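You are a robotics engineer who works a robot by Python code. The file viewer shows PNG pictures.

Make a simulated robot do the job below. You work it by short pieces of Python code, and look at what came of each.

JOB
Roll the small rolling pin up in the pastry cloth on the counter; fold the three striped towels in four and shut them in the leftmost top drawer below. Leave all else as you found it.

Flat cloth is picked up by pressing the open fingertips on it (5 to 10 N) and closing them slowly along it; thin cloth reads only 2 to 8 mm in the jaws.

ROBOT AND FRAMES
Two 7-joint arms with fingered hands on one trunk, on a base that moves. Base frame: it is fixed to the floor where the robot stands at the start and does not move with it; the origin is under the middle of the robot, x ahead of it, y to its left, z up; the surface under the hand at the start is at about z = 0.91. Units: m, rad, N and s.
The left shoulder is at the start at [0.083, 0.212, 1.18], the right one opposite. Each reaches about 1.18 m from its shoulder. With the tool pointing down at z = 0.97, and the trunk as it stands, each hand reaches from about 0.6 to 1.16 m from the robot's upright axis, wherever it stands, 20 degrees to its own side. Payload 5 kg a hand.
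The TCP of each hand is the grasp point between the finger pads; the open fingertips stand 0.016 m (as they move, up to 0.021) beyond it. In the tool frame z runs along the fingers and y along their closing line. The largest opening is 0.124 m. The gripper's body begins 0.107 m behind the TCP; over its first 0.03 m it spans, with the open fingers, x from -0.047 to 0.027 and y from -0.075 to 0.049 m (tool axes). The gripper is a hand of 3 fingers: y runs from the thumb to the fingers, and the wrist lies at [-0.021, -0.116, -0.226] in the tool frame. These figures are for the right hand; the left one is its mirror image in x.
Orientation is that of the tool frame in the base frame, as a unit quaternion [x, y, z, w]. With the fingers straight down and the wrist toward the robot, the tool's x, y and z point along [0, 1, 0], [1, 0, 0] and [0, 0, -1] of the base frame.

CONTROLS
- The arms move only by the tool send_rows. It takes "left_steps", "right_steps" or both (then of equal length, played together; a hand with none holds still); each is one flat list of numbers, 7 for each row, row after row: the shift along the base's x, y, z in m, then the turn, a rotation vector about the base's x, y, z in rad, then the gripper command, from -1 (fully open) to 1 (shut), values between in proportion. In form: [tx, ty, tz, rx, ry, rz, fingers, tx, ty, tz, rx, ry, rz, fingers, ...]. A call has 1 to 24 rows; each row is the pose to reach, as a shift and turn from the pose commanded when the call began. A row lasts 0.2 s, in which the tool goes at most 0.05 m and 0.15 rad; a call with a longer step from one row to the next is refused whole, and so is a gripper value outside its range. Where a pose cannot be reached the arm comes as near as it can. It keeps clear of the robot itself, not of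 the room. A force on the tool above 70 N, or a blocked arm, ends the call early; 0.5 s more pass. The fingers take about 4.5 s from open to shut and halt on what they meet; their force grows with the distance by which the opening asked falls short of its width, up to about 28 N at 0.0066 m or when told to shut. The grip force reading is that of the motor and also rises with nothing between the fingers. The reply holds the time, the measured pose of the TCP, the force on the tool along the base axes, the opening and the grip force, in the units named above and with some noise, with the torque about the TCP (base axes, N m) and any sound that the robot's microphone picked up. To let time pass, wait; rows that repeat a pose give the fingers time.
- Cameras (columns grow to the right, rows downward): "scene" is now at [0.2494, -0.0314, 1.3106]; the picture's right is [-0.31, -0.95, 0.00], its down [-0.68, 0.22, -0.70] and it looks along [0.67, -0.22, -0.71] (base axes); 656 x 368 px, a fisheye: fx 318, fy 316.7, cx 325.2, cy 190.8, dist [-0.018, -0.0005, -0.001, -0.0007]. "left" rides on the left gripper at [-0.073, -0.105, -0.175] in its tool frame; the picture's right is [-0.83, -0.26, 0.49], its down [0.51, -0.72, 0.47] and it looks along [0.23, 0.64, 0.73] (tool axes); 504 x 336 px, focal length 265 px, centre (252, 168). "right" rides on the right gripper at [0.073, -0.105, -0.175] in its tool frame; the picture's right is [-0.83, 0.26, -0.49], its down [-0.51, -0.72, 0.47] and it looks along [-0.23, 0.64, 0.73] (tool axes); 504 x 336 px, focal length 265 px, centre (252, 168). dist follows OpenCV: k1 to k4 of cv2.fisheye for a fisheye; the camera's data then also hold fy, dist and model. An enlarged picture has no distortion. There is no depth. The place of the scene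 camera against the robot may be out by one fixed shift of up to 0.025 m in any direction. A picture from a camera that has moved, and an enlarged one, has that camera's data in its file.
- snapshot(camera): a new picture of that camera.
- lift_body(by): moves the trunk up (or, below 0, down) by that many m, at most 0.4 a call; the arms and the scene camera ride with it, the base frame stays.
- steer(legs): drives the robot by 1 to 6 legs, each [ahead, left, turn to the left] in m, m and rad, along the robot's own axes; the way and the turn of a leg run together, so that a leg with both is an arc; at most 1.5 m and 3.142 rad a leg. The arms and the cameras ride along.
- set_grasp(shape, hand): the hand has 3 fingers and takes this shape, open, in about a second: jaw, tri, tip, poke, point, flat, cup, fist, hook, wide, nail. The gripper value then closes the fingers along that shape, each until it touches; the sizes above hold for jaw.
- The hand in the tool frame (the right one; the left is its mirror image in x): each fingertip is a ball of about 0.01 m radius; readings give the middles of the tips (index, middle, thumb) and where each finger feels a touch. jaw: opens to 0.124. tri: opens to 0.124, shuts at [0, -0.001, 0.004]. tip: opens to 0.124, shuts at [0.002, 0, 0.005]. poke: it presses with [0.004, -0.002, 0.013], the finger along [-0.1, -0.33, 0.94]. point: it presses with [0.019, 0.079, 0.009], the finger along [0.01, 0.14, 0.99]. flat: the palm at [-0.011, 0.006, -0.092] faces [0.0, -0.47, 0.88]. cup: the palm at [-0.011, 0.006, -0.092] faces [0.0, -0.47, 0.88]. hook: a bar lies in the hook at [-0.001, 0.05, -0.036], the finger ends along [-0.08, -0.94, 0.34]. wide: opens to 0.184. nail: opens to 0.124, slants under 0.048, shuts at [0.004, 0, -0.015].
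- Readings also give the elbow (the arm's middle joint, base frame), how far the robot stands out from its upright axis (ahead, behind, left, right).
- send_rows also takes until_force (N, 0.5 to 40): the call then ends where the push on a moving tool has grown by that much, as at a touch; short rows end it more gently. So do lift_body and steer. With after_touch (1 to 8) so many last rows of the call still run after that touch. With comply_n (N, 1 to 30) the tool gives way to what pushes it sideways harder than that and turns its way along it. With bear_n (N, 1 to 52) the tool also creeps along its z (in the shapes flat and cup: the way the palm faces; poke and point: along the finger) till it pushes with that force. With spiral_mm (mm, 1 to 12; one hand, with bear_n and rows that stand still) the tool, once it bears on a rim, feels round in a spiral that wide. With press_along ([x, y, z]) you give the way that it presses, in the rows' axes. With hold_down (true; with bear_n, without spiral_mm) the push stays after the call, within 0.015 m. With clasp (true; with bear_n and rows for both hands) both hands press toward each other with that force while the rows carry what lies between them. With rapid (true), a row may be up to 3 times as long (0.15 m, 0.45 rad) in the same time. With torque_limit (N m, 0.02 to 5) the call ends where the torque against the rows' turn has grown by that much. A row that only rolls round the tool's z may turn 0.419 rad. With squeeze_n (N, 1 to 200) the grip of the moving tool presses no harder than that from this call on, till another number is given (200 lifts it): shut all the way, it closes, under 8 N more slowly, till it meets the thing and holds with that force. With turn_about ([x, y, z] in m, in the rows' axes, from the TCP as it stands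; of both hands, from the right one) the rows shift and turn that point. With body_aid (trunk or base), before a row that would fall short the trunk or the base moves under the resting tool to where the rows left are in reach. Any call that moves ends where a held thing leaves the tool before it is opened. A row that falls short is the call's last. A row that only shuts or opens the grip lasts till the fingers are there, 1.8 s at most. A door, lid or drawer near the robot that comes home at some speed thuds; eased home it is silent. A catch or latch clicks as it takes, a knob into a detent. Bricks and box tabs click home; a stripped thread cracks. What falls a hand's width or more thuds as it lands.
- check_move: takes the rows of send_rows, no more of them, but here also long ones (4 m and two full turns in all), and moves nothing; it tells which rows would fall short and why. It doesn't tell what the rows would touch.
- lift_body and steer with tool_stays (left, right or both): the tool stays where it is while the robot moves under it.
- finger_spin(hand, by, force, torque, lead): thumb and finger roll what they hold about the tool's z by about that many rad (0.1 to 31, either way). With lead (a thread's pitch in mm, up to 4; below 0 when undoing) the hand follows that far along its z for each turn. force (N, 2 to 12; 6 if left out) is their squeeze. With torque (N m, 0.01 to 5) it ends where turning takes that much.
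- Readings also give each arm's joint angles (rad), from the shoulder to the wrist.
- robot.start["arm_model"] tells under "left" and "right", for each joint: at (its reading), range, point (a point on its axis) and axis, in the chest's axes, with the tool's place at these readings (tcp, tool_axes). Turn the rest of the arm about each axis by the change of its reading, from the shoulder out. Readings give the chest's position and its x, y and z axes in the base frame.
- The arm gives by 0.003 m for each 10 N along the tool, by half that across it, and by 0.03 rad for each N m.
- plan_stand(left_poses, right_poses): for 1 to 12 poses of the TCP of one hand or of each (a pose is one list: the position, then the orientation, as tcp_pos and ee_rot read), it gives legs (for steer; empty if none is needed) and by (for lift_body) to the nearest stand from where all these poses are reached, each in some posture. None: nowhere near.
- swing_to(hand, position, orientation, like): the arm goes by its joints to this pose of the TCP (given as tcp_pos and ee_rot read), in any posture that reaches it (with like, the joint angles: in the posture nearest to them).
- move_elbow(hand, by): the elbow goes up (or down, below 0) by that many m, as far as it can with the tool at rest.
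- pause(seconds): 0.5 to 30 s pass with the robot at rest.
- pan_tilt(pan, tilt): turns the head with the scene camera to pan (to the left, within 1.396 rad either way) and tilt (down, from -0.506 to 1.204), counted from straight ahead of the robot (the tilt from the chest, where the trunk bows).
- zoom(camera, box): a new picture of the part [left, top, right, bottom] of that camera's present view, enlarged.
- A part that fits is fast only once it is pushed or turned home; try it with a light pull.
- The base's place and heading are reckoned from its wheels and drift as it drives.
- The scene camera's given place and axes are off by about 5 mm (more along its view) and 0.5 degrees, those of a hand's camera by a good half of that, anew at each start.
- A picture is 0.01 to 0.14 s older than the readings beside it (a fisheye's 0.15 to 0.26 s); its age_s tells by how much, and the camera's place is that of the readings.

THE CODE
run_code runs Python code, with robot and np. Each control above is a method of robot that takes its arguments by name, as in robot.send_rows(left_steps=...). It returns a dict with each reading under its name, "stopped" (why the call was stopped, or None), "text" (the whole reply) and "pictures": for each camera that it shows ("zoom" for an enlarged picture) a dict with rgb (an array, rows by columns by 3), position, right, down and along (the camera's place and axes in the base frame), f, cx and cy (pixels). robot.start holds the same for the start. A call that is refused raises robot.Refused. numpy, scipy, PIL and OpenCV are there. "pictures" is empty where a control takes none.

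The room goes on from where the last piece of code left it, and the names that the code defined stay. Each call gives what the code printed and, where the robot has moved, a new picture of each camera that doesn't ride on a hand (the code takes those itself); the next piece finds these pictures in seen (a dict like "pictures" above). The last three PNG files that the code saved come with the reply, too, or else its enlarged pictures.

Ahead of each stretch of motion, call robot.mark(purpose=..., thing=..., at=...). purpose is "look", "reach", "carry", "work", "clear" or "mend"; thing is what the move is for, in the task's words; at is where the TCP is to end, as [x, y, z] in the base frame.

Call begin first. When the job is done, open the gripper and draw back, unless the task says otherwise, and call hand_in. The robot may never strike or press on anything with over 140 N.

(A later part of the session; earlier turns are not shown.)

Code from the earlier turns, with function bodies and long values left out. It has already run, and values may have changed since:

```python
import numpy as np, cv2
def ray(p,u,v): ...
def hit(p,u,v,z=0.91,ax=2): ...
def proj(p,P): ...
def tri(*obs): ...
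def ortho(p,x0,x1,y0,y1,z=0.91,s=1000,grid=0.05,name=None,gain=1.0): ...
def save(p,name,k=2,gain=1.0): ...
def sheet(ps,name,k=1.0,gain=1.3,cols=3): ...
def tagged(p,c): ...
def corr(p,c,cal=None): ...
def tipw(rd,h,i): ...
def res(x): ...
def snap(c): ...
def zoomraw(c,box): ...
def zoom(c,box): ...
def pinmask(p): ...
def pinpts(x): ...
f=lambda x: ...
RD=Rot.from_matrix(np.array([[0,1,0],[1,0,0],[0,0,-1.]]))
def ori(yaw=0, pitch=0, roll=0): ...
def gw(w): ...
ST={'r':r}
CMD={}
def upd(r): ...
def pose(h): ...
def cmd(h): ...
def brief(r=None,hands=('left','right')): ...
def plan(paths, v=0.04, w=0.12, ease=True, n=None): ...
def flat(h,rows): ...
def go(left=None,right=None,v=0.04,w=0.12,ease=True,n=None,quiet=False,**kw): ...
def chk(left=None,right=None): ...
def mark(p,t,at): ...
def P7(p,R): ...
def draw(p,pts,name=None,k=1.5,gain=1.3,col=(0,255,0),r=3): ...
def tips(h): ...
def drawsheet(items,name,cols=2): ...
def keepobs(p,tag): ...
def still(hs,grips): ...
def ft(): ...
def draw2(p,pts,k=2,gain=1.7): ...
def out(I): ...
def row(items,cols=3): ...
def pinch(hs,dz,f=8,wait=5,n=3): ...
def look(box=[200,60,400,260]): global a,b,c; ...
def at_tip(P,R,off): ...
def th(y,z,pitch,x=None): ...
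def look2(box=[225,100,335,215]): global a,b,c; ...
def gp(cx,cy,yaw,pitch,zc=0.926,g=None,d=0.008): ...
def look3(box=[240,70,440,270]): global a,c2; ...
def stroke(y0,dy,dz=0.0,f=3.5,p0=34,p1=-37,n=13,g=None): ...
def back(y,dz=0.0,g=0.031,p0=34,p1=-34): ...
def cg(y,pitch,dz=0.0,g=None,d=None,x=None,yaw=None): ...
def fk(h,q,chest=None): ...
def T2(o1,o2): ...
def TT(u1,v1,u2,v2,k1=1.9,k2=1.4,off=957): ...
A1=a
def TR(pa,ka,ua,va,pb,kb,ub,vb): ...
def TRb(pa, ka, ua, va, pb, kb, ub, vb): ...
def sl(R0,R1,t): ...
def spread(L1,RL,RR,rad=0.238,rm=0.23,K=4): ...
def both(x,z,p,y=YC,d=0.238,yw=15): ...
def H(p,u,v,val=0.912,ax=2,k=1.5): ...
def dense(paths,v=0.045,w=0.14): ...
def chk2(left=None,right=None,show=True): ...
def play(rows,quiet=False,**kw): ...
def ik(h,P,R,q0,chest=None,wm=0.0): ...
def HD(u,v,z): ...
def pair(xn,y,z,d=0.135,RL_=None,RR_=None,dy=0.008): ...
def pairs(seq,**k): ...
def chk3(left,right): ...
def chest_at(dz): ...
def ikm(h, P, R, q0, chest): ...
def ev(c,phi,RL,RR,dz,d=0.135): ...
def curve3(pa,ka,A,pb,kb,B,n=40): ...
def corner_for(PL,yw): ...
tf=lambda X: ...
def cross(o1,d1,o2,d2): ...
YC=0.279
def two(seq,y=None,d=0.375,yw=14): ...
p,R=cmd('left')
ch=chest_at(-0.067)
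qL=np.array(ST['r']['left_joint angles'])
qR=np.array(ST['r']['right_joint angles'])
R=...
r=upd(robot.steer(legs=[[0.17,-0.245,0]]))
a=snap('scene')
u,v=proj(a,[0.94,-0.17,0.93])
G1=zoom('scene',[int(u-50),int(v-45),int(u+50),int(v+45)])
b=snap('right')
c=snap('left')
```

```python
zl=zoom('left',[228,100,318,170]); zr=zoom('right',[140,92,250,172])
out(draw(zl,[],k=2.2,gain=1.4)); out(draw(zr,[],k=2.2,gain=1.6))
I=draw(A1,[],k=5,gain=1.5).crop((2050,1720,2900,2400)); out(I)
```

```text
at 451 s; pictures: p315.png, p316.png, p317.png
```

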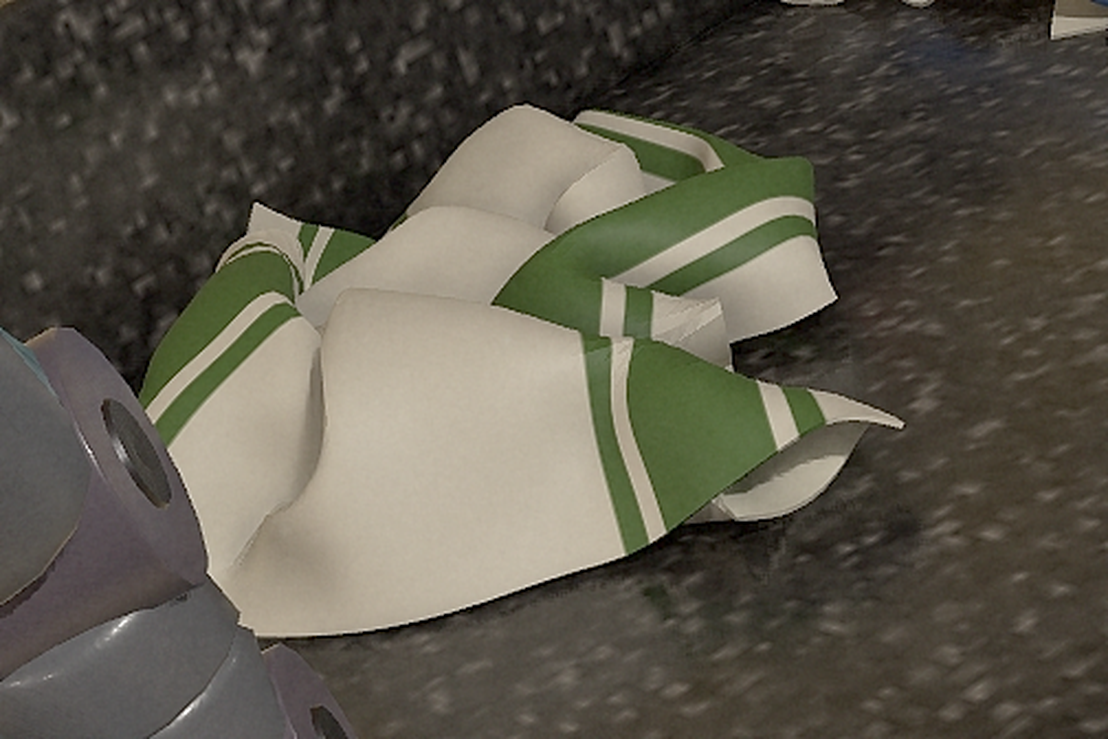

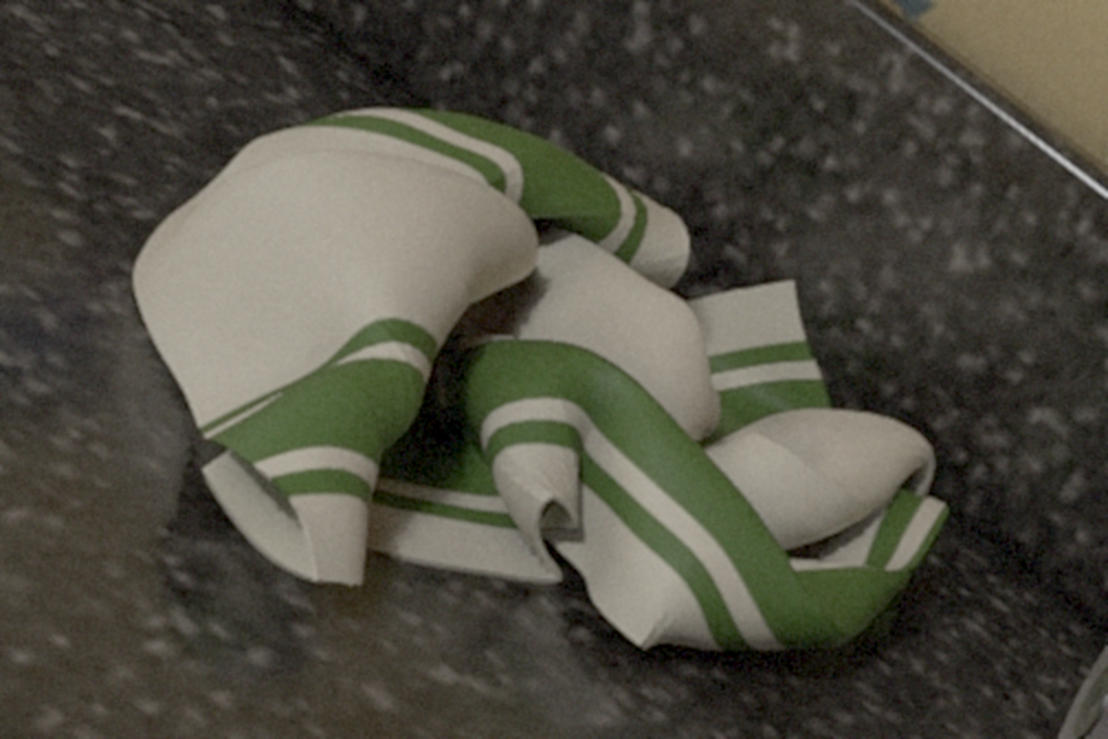

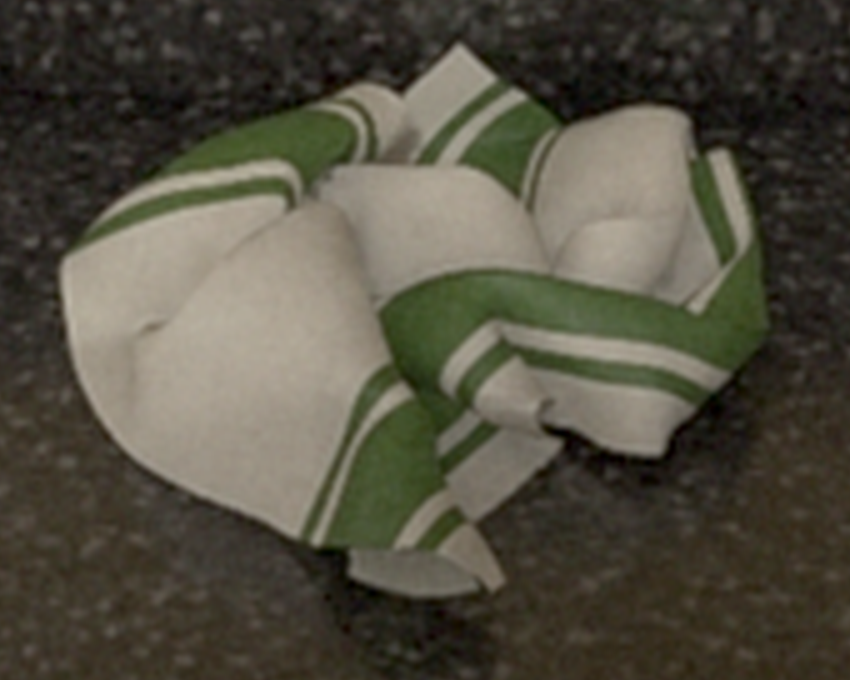

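```python
def T3(*obs):
    X,res=tri(*[(p,(u+.5)/k-.5,(v+.5)/k-.5) for p,k,u,v in obs]); return np.round(X,4),np.round(res,4)
print('K2',*T3((G1,1.7,570,350),(zl,2.2,255,202),(zr,2.2,794,281)))
print('K2 thin stripe at hem',*T3((G1,1.7,611,396),(zl,2.2,303,223),(zr,2.2,806,341)))
print('K2 wide stripe at hem',*T3((G1,1.7,644,421),(zl,2.2,336,229),(zr,2.2,822,380)))
print('K1',*T3((G1,1.7,648,835),(zl,2.2,903,427),(zr,2.2,360,584)))
print('K1 inner stripe at hem',*T3((G1,1.7,406,806),(zl,2.2,626,555),(zr,2.2,202,430)))
print('K1 outer thin at hem',*T3((G1,1.7,574,797),(zl,2.2,826,423),(zr,2.2,292,494)))
print('peak',*T3((G1,1.7,815,403),(zl,2.2,525,103),(zr,2.2,925,430)))
curve3(G1,1.7,[(545,375),(520,400)],zr,2.2,[(794,281),(690,300)])
print('backsplash',H(G1,500,440,0.909,k=1.7),H(G1,1000,458,0.909,k=1.7))
```

```text
K2 [ 1.0556 -0.1795  0.949 ] [0.0017 0.0071 0.0081]
K2 thin stripe at hem [ 1.0566 -0.1912  0.9366] [0.0017 0.007  0.0079]
K2 wide stripe at hem [ 1.058  -0.2006  0.9297] [0.0016 0.0071 0.0078]
K1 [ 0.8268 -0.1864  0.9225] [0.0033 0.0024 0.0042]
K1 inner stripe at hem [ 0.8577 -0.1337  0.9135] [0.0022 0.0047 0.0068]
K1 outer thin at hem [ 0.8247 -0.1682  0.9327] [0.0019 0.0043 0.0057]
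peak [ 1.0069 -0.2385  0.9536] [0.0006 0.0057 0.006 ]
(545, 375) [ 1.0676 -0.1756  0.9378] [0.0014 0.0014]
(520, 400) [ 1.0779 -0.1699  0.9288] [0.0001 0.0001]
backsplash [ 1.1013 -0.1665  0.909 ] [ 1.0902 -0.3063  0.909 ]
at 451 s; pictures: none, as the robot has not moved
```

```python
e=curve3(zl,2.2,[(880,412),(840,398),(805,389),(757,380),(700,357),(640,338),(585,330)],G1,1.7,[(652,828),(628,785),(600,757),(580,728),(560,680),(530,632),(505,603),(480,560)],n=80)
print('under edge',TR(zl,2.2,720,508,G1,1.7,470,815),TR(zl,2.2,810,495,G1,1.7,560,860))
for R in (ori(105,0,-40),ori(100,0,-30),ori(90,0,-35),ori(95,10,-40)):
    P=np.array([0.848,-0.18,0.93]); zt=R.apply([0,0,1])
    chk2(right=[(P-0.10*zt+[0,-0.03,0],sl(cmd('right')[1],R,0.8),gw(0.034)),(P-0.04*zt,R,None),(P+0.012*zt,R,None)])
```

```text
(880, 412) [ 0.8249 -0.1811  0.9322] [0.0002 0.0002]
(840, 398) [ 0.8289 -0.1754  0.9382] [0.0001 0.0001]
(805, 389) [ 0.8334 -0.171   0.9418] [0.0001 0.0001]
(757, 380) [ 0.8439 -0.1678  0.944 ] [0. 0.]
(700, 357) [ 0.8546 -0.1633  0.9502] [0.0001 0.0001]
(640, 338) [ 0.8635 -0.1566  0.9569] [0.0001 0.0001]
(585, 330) [ 0.8746 -0.1514  0.9602] [0.0001 0.0001]
under edge (array([ 0.8384, -0.1461,  0.9251]), array([0.0017, 0.0017])) (array([ 0.8351, -0.166 ,  0.9167]), array([0.0022, 0.0022]))
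13 rows: every row is in reach
12 rows: every row is in reach
11 rows: every row is in reach
11 rows: every row is in reach
at 451 s; pictures: scene
```

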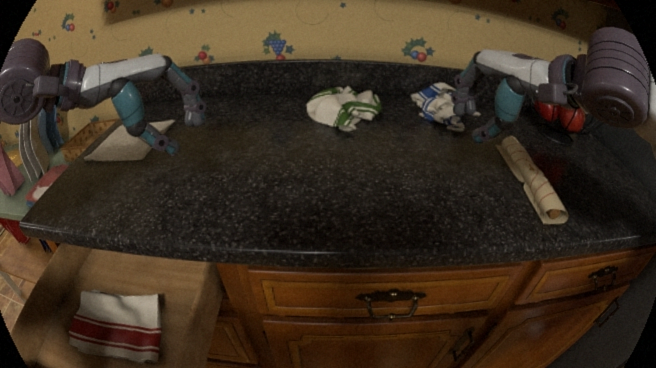

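```python
RG=ori(108,0,-33); g=gw(0.04); PG=np.array([0.841,-0.170,0.932]); zt=RG.apply([0,0,1])
Rr=[(PG-0.11*zt+[-0.03,-0.05,0],sl(cmd('right')[1],RG,0.75),g),(PG-0.045*zt,RG,g)]
if chk2(right=Rr+[(PG+0.01*zt,RG,g)]):
    mark('reach','green striped towel: its front corner',PG.tolist())
    r=go(right=Rr,v=0.035)
    u,v=proj(snap('scene'),PG); a=zoom('scene',[int(u-45),int(v-55),int(u+45),int(v+35)]); b=snap('right'); out(draw(a,[],k=1.5,gain=1.6)); out(draw(b,[PG],k=2.2,gain=1.6))
```

```text
13 rows: every row is in reach
t 454.9 stopped: None
  right [ 0.817  -0.1765  0.9692] ypr [107.9   0.1 -33. ] F [-0.4, 0.1, -0.1] w 0.0386 ff 0.1 elb [0.398, -0.5829, 1.1479]
   > right joints allow a turn about the tool's z of: [0.698, -0.349]
at 455 s; pictures: scene, p318.png, p319.png
```

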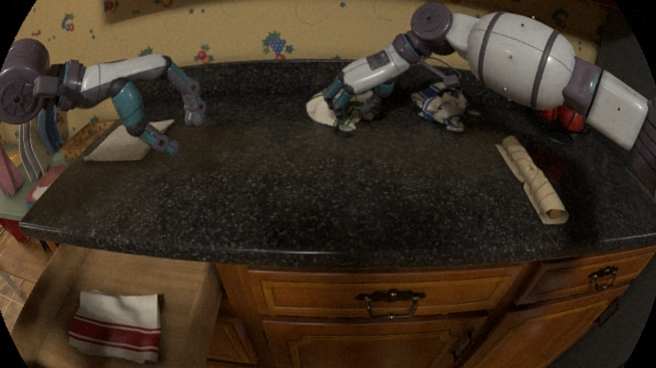

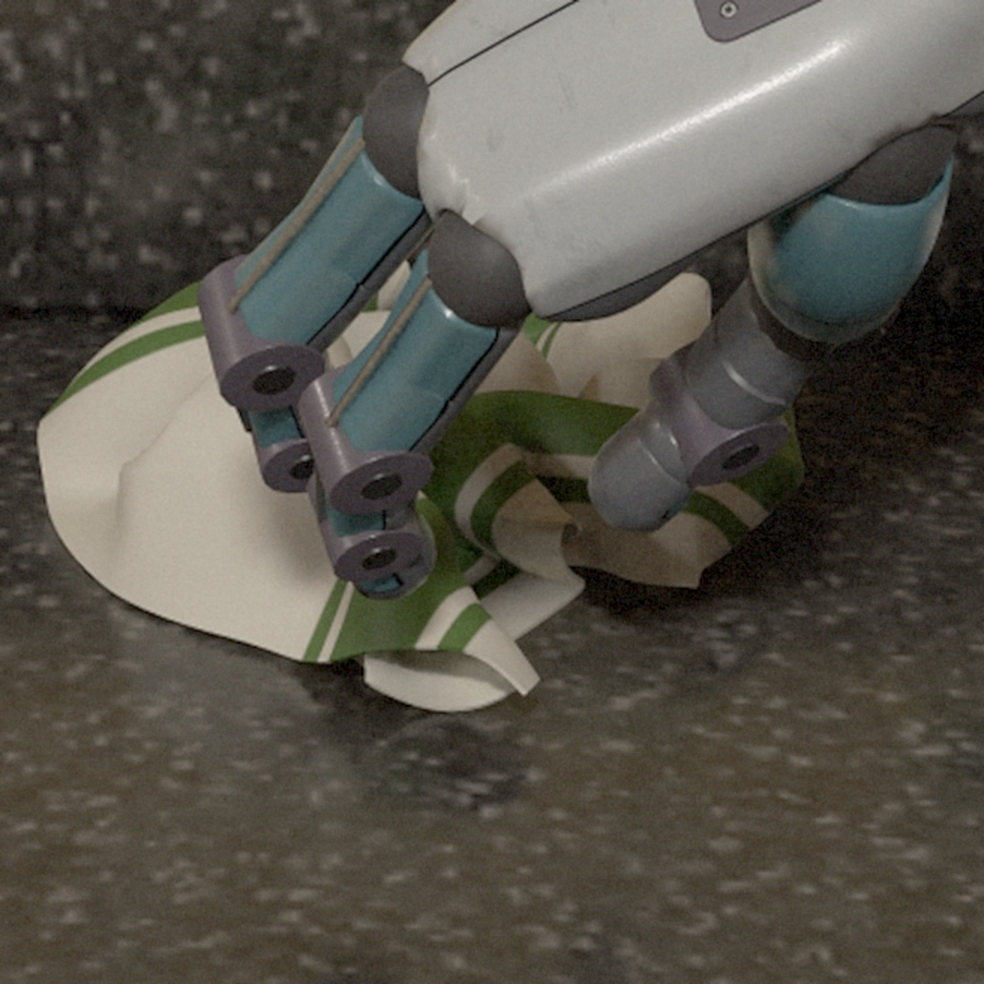

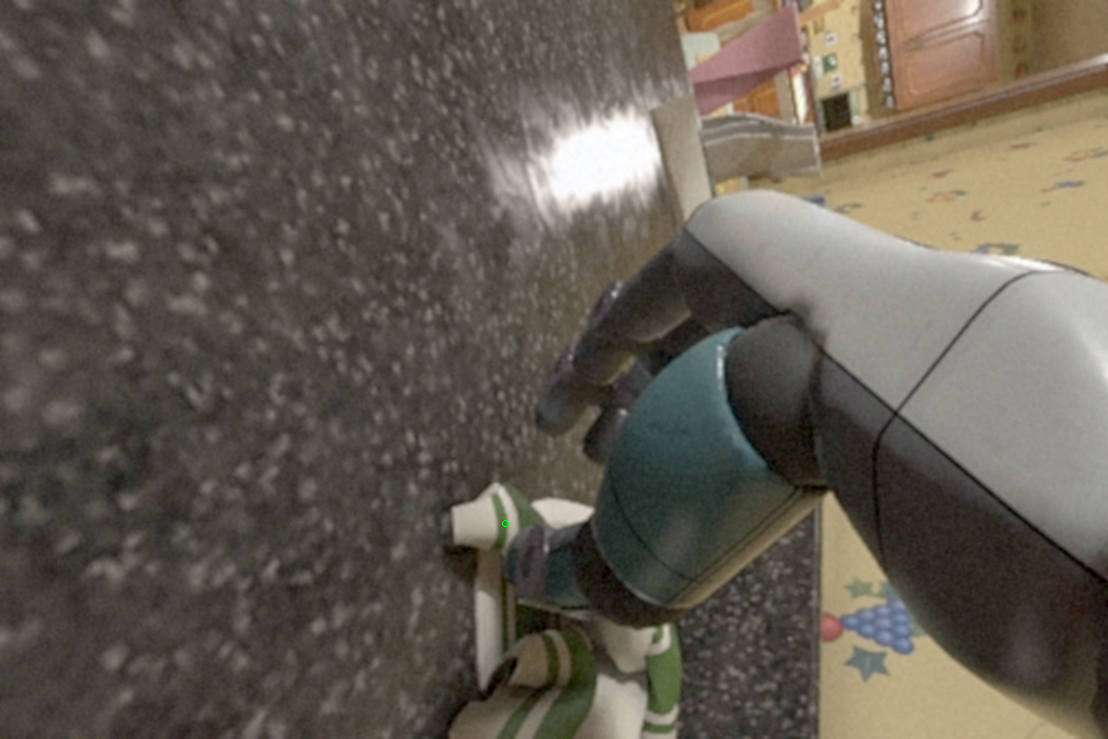

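```python
import inspect
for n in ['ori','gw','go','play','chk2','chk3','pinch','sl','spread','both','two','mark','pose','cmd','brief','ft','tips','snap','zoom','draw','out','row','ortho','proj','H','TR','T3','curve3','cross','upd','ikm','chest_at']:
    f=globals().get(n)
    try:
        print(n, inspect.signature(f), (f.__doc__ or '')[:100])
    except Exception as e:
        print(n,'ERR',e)
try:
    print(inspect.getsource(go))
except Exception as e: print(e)
print(PG, YC)
```

```text
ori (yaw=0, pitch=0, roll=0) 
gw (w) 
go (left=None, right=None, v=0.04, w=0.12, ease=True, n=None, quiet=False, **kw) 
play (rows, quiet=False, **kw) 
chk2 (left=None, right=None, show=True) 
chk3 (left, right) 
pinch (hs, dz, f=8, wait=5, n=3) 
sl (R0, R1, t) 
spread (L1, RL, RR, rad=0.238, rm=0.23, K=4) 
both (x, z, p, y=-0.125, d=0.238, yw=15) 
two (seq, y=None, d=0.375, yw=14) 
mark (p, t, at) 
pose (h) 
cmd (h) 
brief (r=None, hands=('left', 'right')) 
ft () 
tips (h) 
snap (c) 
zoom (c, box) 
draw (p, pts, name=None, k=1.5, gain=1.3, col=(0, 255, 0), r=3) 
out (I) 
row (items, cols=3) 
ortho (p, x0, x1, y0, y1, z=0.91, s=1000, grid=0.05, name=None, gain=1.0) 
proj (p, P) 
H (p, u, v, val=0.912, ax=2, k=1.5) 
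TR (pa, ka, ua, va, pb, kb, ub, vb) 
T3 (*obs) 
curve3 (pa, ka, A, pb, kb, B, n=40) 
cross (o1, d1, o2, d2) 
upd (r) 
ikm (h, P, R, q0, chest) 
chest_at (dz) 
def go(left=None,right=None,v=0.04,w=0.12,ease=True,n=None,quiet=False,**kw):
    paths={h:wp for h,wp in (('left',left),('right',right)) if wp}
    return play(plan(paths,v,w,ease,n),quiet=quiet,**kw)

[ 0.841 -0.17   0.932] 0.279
at 455 s; pictures: none, as the robot has not moved
```

```python
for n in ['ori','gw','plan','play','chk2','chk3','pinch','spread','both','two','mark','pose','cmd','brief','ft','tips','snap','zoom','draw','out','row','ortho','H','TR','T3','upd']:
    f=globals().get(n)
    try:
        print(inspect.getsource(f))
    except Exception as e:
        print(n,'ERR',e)
ps=snap('scene'); pr=snap('right')
out(row([draw(ps,[PG]),draw(pr,[PG])],cols=2))
```

```text
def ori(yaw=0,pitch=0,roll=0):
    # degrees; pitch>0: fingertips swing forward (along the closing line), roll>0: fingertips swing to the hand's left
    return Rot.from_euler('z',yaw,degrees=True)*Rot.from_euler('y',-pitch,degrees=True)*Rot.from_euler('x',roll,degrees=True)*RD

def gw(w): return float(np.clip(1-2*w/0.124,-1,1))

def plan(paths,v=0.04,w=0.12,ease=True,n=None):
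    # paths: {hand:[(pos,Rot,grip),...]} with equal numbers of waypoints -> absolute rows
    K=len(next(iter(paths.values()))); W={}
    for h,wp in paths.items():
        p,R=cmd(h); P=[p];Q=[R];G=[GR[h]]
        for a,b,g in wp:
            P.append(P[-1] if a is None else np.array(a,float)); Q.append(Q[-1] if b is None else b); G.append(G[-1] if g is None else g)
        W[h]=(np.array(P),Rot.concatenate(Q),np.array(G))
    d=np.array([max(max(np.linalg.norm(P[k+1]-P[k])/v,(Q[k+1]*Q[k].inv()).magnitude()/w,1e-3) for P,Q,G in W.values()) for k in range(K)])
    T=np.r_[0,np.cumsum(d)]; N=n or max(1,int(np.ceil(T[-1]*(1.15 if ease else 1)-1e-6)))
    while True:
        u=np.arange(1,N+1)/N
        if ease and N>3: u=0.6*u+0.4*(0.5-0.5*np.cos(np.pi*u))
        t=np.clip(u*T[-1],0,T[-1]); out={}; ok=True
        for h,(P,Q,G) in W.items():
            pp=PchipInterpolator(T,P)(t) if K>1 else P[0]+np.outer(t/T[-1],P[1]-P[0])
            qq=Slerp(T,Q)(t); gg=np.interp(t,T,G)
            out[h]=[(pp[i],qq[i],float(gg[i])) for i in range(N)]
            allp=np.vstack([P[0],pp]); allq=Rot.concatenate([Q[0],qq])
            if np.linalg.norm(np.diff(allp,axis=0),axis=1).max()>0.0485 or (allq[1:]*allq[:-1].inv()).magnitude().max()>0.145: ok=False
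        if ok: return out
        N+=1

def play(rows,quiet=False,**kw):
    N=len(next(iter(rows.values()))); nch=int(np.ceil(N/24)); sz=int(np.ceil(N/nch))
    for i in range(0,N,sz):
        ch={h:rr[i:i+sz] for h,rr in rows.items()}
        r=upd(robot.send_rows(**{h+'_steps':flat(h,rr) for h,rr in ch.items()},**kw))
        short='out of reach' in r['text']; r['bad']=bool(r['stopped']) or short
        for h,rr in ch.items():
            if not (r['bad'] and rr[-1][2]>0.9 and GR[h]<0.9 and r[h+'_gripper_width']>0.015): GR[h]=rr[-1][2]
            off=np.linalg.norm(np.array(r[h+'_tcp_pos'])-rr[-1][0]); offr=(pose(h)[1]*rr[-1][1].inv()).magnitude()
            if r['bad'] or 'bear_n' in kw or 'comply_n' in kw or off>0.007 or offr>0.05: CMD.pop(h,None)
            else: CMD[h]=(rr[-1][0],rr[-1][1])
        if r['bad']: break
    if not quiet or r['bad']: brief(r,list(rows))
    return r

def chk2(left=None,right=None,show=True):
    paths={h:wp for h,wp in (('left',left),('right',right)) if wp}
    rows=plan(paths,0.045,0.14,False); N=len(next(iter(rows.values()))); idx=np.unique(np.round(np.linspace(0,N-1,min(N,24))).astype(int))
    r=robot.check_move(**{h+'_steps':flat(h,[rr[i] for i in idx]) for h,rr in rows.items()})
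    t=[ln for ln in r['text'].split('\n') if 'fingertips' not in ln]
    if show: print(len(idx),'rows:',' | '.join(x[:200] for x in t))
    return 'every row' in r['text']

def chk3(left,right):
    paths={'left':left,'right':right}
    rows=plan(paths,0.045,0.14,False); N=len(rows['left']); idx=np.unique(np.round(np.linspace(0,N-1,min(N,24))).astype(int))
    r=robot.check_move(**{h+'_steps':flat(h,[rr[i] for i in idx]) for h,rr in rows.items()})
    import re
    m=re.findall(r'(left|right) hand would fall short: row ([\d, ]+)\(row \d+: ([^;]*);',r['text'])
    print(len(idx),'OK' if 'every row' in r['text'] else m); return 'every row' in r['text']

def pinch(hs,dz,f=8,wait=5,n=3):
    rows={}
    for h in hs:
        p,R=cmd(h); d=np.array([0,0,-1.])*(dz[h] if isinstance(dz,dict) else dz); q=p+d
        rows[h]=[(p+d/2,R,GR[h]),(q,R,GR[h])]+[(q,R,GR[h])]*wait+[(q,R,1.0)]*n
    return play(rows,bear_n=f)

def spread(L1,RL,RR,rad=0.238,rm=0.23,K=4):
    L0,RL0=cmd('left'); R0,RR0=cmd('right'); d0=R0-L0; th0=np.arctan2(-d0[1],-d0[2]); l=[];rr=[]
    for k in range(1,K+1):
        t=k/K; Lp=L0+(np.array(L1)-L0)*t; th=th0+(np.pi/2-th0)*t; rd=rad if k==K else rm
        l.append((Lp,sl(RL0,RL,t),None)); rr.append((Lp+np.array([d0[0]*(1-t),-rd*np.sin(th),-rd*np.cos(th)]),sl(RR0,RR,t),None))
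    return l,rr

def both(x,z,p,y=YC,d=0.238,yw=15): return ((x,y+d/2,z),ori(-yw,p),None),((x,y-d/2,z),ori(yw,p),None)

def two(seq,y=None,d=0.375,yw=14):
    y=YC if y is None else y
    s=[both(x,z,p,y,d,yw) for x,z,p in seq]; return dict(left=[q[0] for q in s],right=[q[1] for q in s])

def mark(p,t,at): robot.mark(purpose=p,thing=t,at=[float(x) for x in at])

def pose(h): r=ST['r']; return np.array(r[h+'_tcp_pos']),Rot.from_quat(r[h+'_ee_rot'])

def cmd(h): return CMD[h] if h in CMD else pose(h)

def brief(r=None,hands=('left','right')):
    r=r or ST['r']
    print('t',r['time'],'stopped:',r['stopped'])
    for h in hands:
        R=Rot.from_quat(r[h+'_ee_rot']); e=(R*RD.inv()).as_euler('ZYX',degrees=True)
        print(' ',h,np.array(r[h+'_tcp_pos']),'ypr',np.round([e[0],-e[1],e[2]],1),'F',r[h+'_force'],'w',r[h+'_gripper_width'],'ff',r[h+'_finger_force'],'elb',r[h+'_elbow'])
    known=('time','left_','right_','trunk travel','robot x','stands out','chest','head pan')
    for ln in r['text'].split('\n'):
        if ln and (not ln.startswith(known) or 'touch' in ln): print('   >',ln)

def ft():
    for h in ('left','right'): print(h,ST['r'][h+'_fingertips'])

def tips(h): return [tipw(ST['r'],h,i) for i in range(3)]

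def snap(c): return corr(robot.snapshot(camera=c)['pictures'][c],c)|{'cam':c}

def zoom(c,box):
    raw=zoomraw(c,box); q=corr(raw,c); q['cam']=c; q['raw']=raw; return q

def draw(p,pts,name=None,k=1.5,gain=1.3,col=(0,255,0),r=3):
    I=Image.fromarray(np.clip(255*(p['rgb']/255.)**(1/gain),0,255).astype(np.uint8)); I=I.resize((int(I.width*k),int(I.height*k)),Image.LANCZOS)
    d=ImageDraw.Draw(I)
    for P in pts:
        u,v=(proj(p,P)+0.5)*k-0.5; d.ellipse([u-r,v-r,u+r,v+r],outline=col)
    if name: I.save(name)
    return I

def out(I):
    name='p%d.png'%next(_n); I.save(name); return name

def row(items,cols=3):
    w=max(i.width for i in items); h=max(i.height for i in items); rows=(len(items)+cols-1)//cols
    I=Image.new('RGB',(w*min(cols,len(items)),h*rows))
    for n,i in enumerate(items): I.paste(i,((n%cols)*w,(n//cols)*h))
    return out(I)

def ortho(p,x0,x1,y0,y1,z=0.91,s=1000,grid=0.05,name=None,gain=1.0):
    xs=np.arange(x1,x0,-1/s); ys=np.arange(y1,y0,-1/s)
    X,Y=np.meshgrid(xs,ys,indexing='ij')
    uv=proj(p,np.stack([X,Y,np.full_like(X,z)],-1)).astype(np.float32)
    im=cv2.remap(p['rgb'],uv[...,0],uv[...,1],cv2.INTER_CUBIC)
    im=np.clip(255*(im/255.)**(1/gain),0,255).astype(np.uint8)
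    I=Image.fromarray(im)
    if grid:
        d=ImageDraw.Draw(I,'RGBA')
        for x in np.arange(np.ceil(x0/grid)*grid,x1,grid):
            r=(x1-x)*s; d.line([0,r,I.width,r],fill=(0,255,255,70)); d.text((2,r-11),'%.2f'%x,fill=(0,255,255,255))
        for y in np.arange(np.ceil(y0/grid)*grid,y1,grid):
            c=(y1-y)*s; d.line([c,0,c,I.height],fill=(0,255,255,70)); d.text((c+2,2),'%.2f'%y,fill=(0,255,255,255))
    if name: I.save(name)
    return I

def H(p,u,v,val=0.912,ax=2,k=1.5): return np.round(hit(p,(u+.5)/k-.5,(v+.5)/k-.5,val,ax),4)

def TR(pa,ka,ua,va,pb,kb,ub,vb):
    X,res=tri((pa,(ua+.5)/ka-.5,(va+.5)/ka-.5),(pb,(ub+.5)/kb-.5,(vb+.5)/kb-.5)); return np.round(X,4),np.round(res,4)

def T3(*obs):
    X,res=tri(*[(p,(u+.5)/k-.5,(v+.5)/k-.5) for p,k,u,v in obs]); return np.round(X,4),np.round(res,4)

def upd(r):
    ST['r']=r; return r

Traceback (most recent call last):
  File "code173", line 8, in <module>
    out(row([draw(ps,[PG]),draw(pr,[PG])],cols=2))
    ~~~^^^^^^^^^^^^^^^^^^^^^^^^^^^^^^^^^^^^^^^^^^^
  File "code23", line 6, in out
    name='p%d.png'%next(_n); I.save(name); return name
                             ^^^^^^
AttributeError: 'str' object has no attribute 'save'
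at 455 s; pictures: p320.png
```

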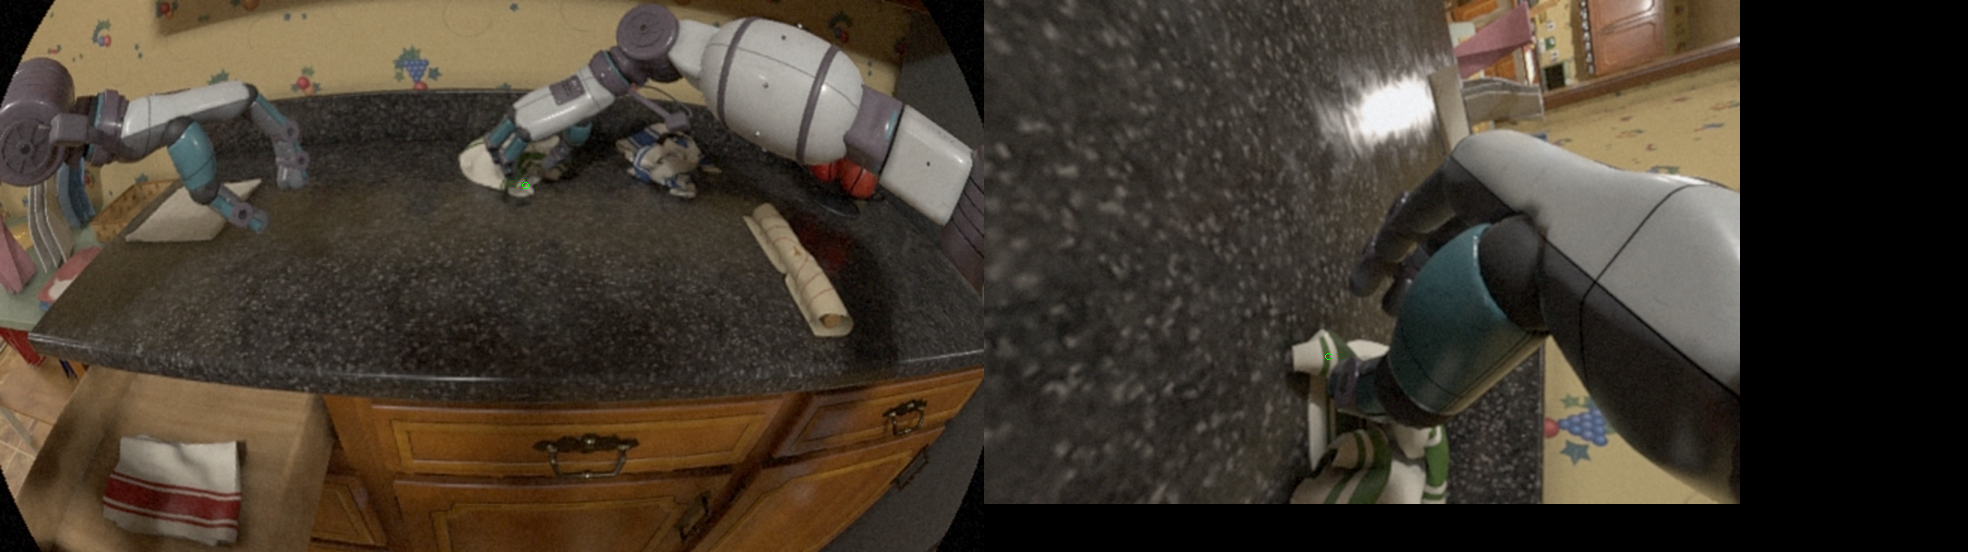

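```python
mark('reach','green striped towel',PG)
r=go(right=[(PG,RG,None)],v=0.015)
pr=snap('right'); zs=zoom('scene',[290,70,410,160])
row([draw(zs,[PG]+tips('right'),k=1.2),draw(pr,[PG]+tips('right'))],cols=2)
print(tips('right'))
```

```text
t 456.2 stopped: None
  right [ 0.841  -0.1689  0.9321] ypr [107.9   0.1 -33. ] F [-0.4, 0.2, 0.1] w 0.0386 ff 0.1 elb [0.413, -0.5631, 1.129]
   > right joints allow a turn about the tool's z of: [0.698, -0.175]
[array([ 0.8269, -0.1432,  0.9231]), array([ 0.847 , -0.1364,  0.9358]), array([ 0.8512, -0.197 ,  0.9294])]
at 456 s; pictures: scene, p322.png
```

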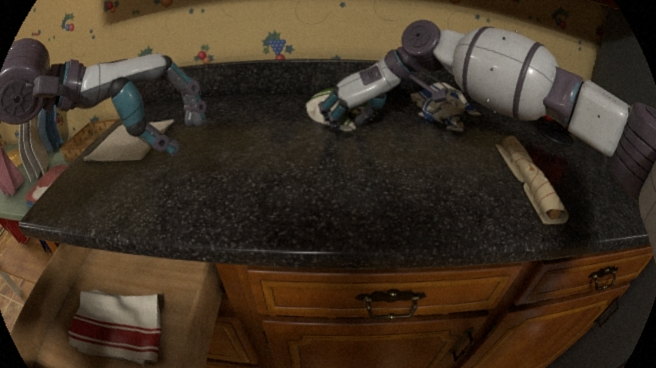

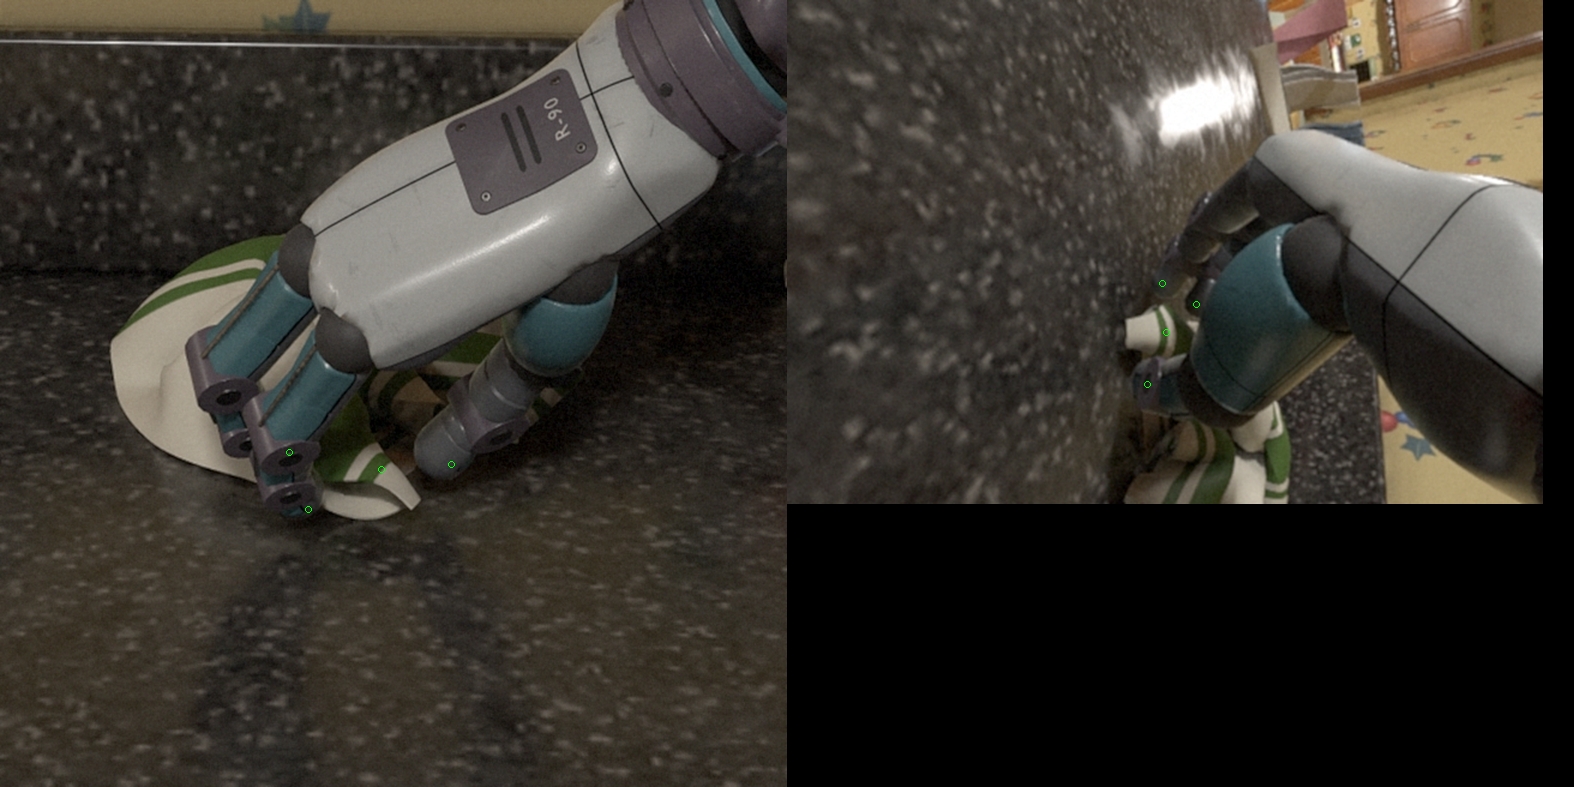

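```python
p,R=cmd('right')
r=play({'right':[(p,R,1.0)]*3})
pr=snap('right')
mark('carry','green striped towel',(0.80,-0.165,1.06))
print(chk2(right=[((0.835,-0.17,0.97),RG,None),((0.80,-0.165,1.06),ori(100,5,-25),None)]))
r=go(right=[((0.835,-0.17,0.97),RG,None),((0.80,-0.165,1.06),ori(100,5,-25),None)],v=0.025)
pr2=snap('right'); zs=zoom('scene',[270,20,440,160])
row([draw(zs,[],k=1.2),draw(pr,[]),draw(pr2,[])],cols=3)
```

```text
t 459.6 stopped: None
  right [ 0.84   -0.1702  0.9322] ypr [107.9   0.1 -33. ] F [-0.4, 0.4, 0.1] w 0.0 ff 28.1 elb [0.4119, -0.5652, 1.1289]
   > right joints allow a turn about the tool's z of: [0.698, -0.175]
4 rows: every row is in reach
True
t 462.1 stopped: None
  right [ 0.7993 -0.1642  1.0608] ypr [100.    4.9 -24.9] F [-0.3, 0.1, -0.2] w 0.0 ff 27.7 elb [0.3978, -0.5718, 1.1971]
   > right joints allow a turn about the tool's z of: [0.698, -0.175]
at 462 s; pictures: scene
```

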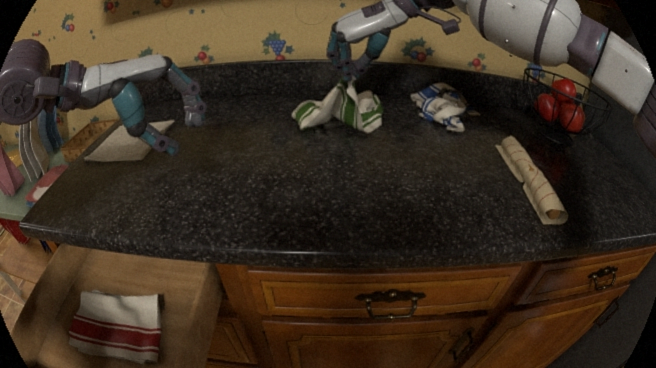

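```python
row([draw(zs,[],k=1.2),draw(pr2,[])],cols=2)
```

```text
at 462 s; pictures: p324.png
```

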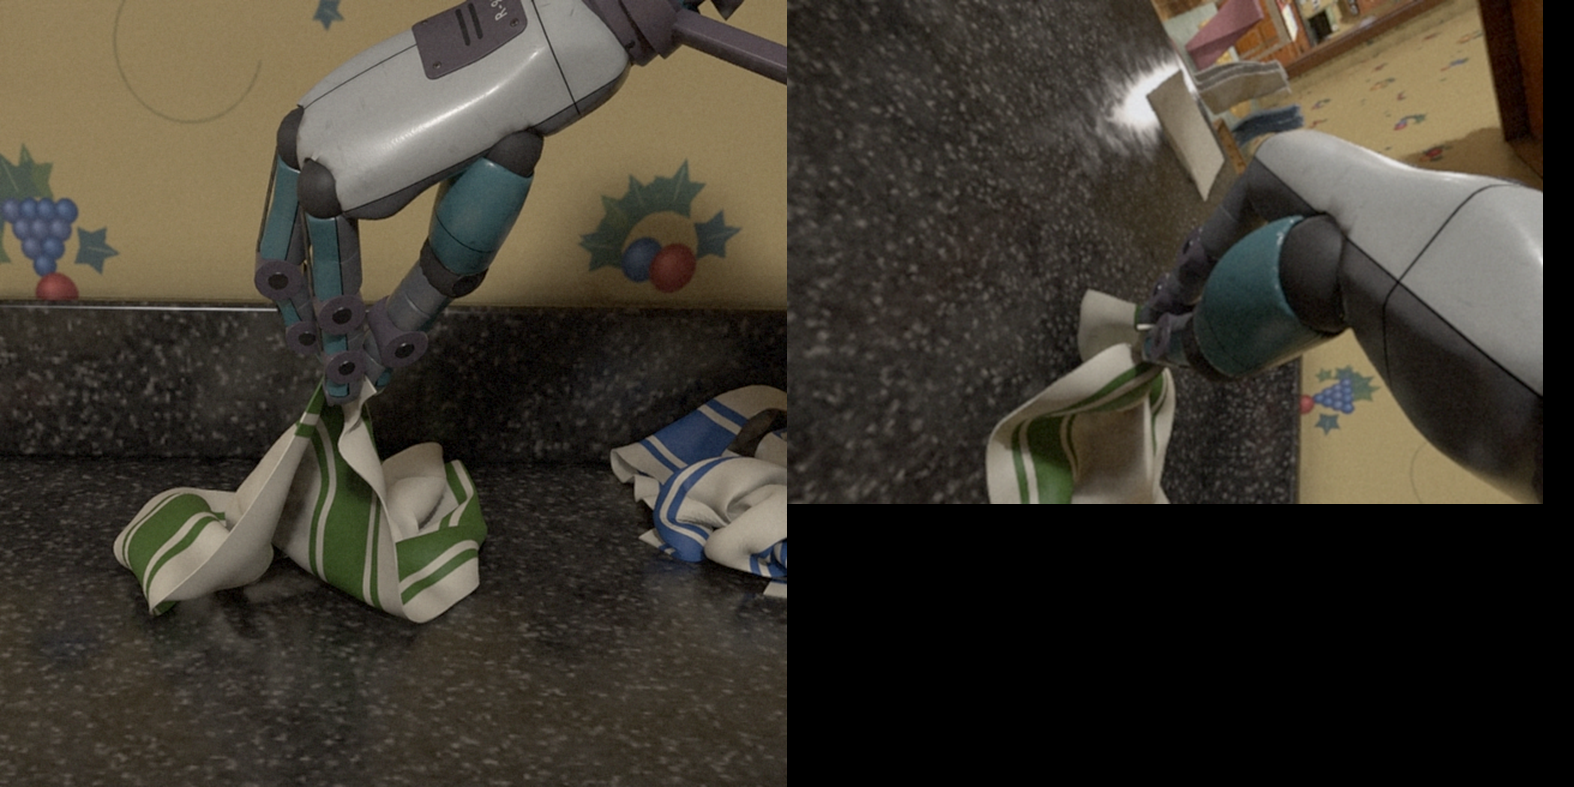

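```python
for P,Rr in [((0.62,-0.13,1.43),ori(90,10,-15)),((0.62,-0.13,1.43),ori(90,25,-15)),((0.62,-0.13,1.43),ori(70,25,0)),((0.62,-0.13,1.43),ori(50,30,0)),((0.62,-0.13,1.43),ori(100,20,0)),((0.60,-0.10,1.44),ori(90,30,-10))]:
    print(P,np.round((Rr*RD.inv()).as_euler('ZYX',degrees=True)),end=' ')
    chk2(right=[((0.70,-0.15,1.22),sl(cmd('right')[1],Rr,0.5),None),(P,Rr,None)])
print(ST['r']['text'])
```

```text
(0.62, -0.13, 1.43) [ 90. -10. -15.] 10 rows: every row is in reach
(0.62, -0.13, 1.43) [ 90. -25. -15.] 10 rows: every row is in reach
(0.62, -0.13, 1.43) [ 70. -25.   0.] 10 rows: every row is in reach
(0.62, -0.13, 1.43) [ 50. -30.   0.] 10 rows: every row is in reach
(0.62, -0.13, 1.43) [100. -20.   0.] 10 rows: right hand would fall short: row 9, 10 (row 9: joint 2 at its end (1 is at the shoulder); short by 0.042 m and 0.052 rad; another posture of the arm reaches the last pose; with body_aid the robot look
(0.6, -0.1, 1.44) [ 90. -30. -10.] 10 rows: every row is in reach
time: 462.1
left_tcp_pos: [0.5638, 0.0878, 1.0557]
left_ee_rot: [0.836, 0.5, -0.007, 0.225]
left_force: [-0.2, 0.3, -0.2]
left_moment: [-0.08, -0.04, -0.01]
left_gripper_width: 0.035
left_finger_force: 0.0
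left_shape: jaw
left_fingertips: [[-0.0092, 0.0269, 0.0045], [0.0161, 0.0282, 0.0047], [0.0004, -0.0279, 0.0038]]
left_joint angles: [-0.4, 1.817, 1.208, 2.262, 1.429, -0.616, 0.691]
left_elbow: [0.133, 0.5661, 1.178]
right_tcp_pos: [0.7993, -0.1642, 1.0608]
right_ee_rot: [-0.076, 0.973, 0.06, 0.211]
right_force: [-0.3, 0.1, -0.2]
right_moment: [-0.01, -0.05, -0.05]
right_gripper_width: 0.0
right_finger_force: 27.7
right_shape: jaw
right_fingertips: [[0.0082, 0.0038, 0.0052], [-0.0164, 0.0032, 0.005], [0.0001, -0.0089, 0.004]]
right_joint angles: [-0.738, 2.494, 1.541, 1.36, 2.201, -1.009, -1.26]
right_elbow: [0.3978, -0.5718, 1.1971]
right joints allow a turn about the tool's z of: [0.698, -0.175]
trunk travel left (down, up): [-0.298, 0.265]
robot x, y, heading: [-0.086, -0.0985, 0.005]
stands out: [0.92, 0.29, 0.75, 0.55]
chest position: [-0.0141, -0.1016, 1.1206]
chest axes: [[0.819, 0.0034, -0.5738], [-0.0042, 1.0, 0.0], [0.5738, 0.0024, 0.819]]
head pan, tilt: [0.0, 0.648]
at 466 s; pictures: scene
```

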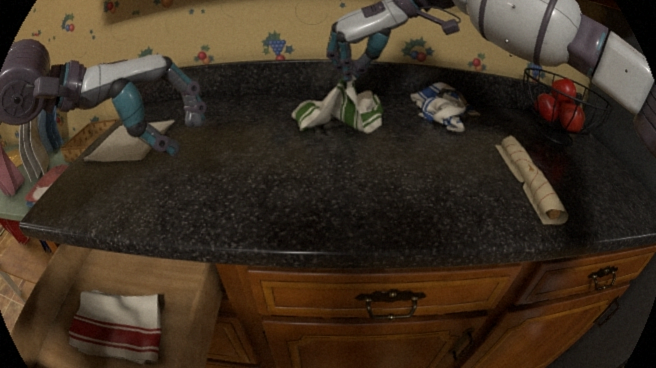

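```python
RHG=ori(90,15,-15); PH=np.array([0.62,-0.13,1.43])
mark('carry','green striped towel',PH)
r=go(right=[((0.72,-0.15,1.22),sl(cmd('right')[1],RHG,0.5),None),(PH,RHG,None)],v=0.035)
robot.pause(seconds=0.8)
zs=zoom('scene',[230,0,450,220]); pr=snap('right'); pl=snap('left')
out(draw(zs,[],k=1.3)); row([draw(pr,[]),draw(pl,[])],cols=2)
```

```text
t 469.6 stopped: None
  right [ 0.619  -0.1291  1.431 ] ypr [ 90.3  15.1 -15.1] F [-0.4, 0.3, -0.5] w 0.0 ff 28.3 elb [0.3231, -0.5599, 1.3689]
   > right joints allow a turn about the tool's z of: [1.745, -0.175]
at 471 s; pictures: scene, p325.png, p326.png
```

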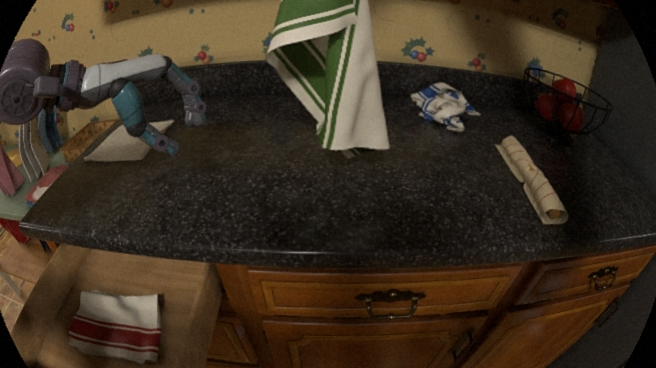

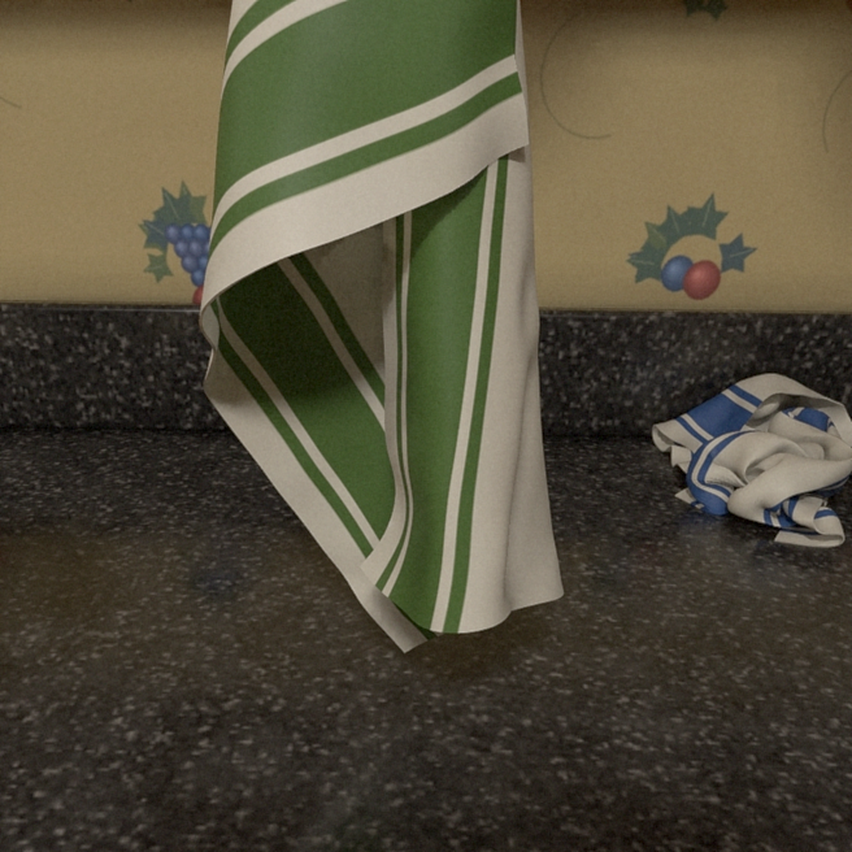

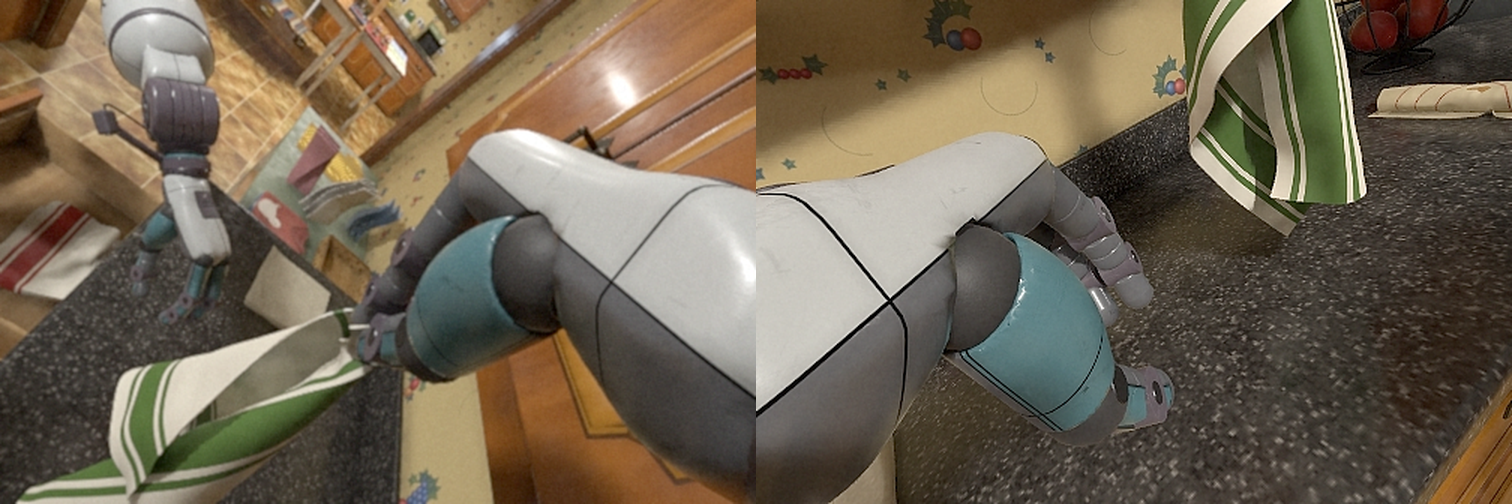

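```python
zs=zoom('scene',[290,80,400,190]); zl=zoom('left',[290,40,420,170])
row([draw(zs,[],k=1.2),draw(zl,[],k=1.2*656/504)],cols=2)
print(zs['rgb'].shape,zl['rgb'].shape)
```

```text
(656, 656, 3) (336, 504, 3)
at 474 s; pictures: p327.png
```

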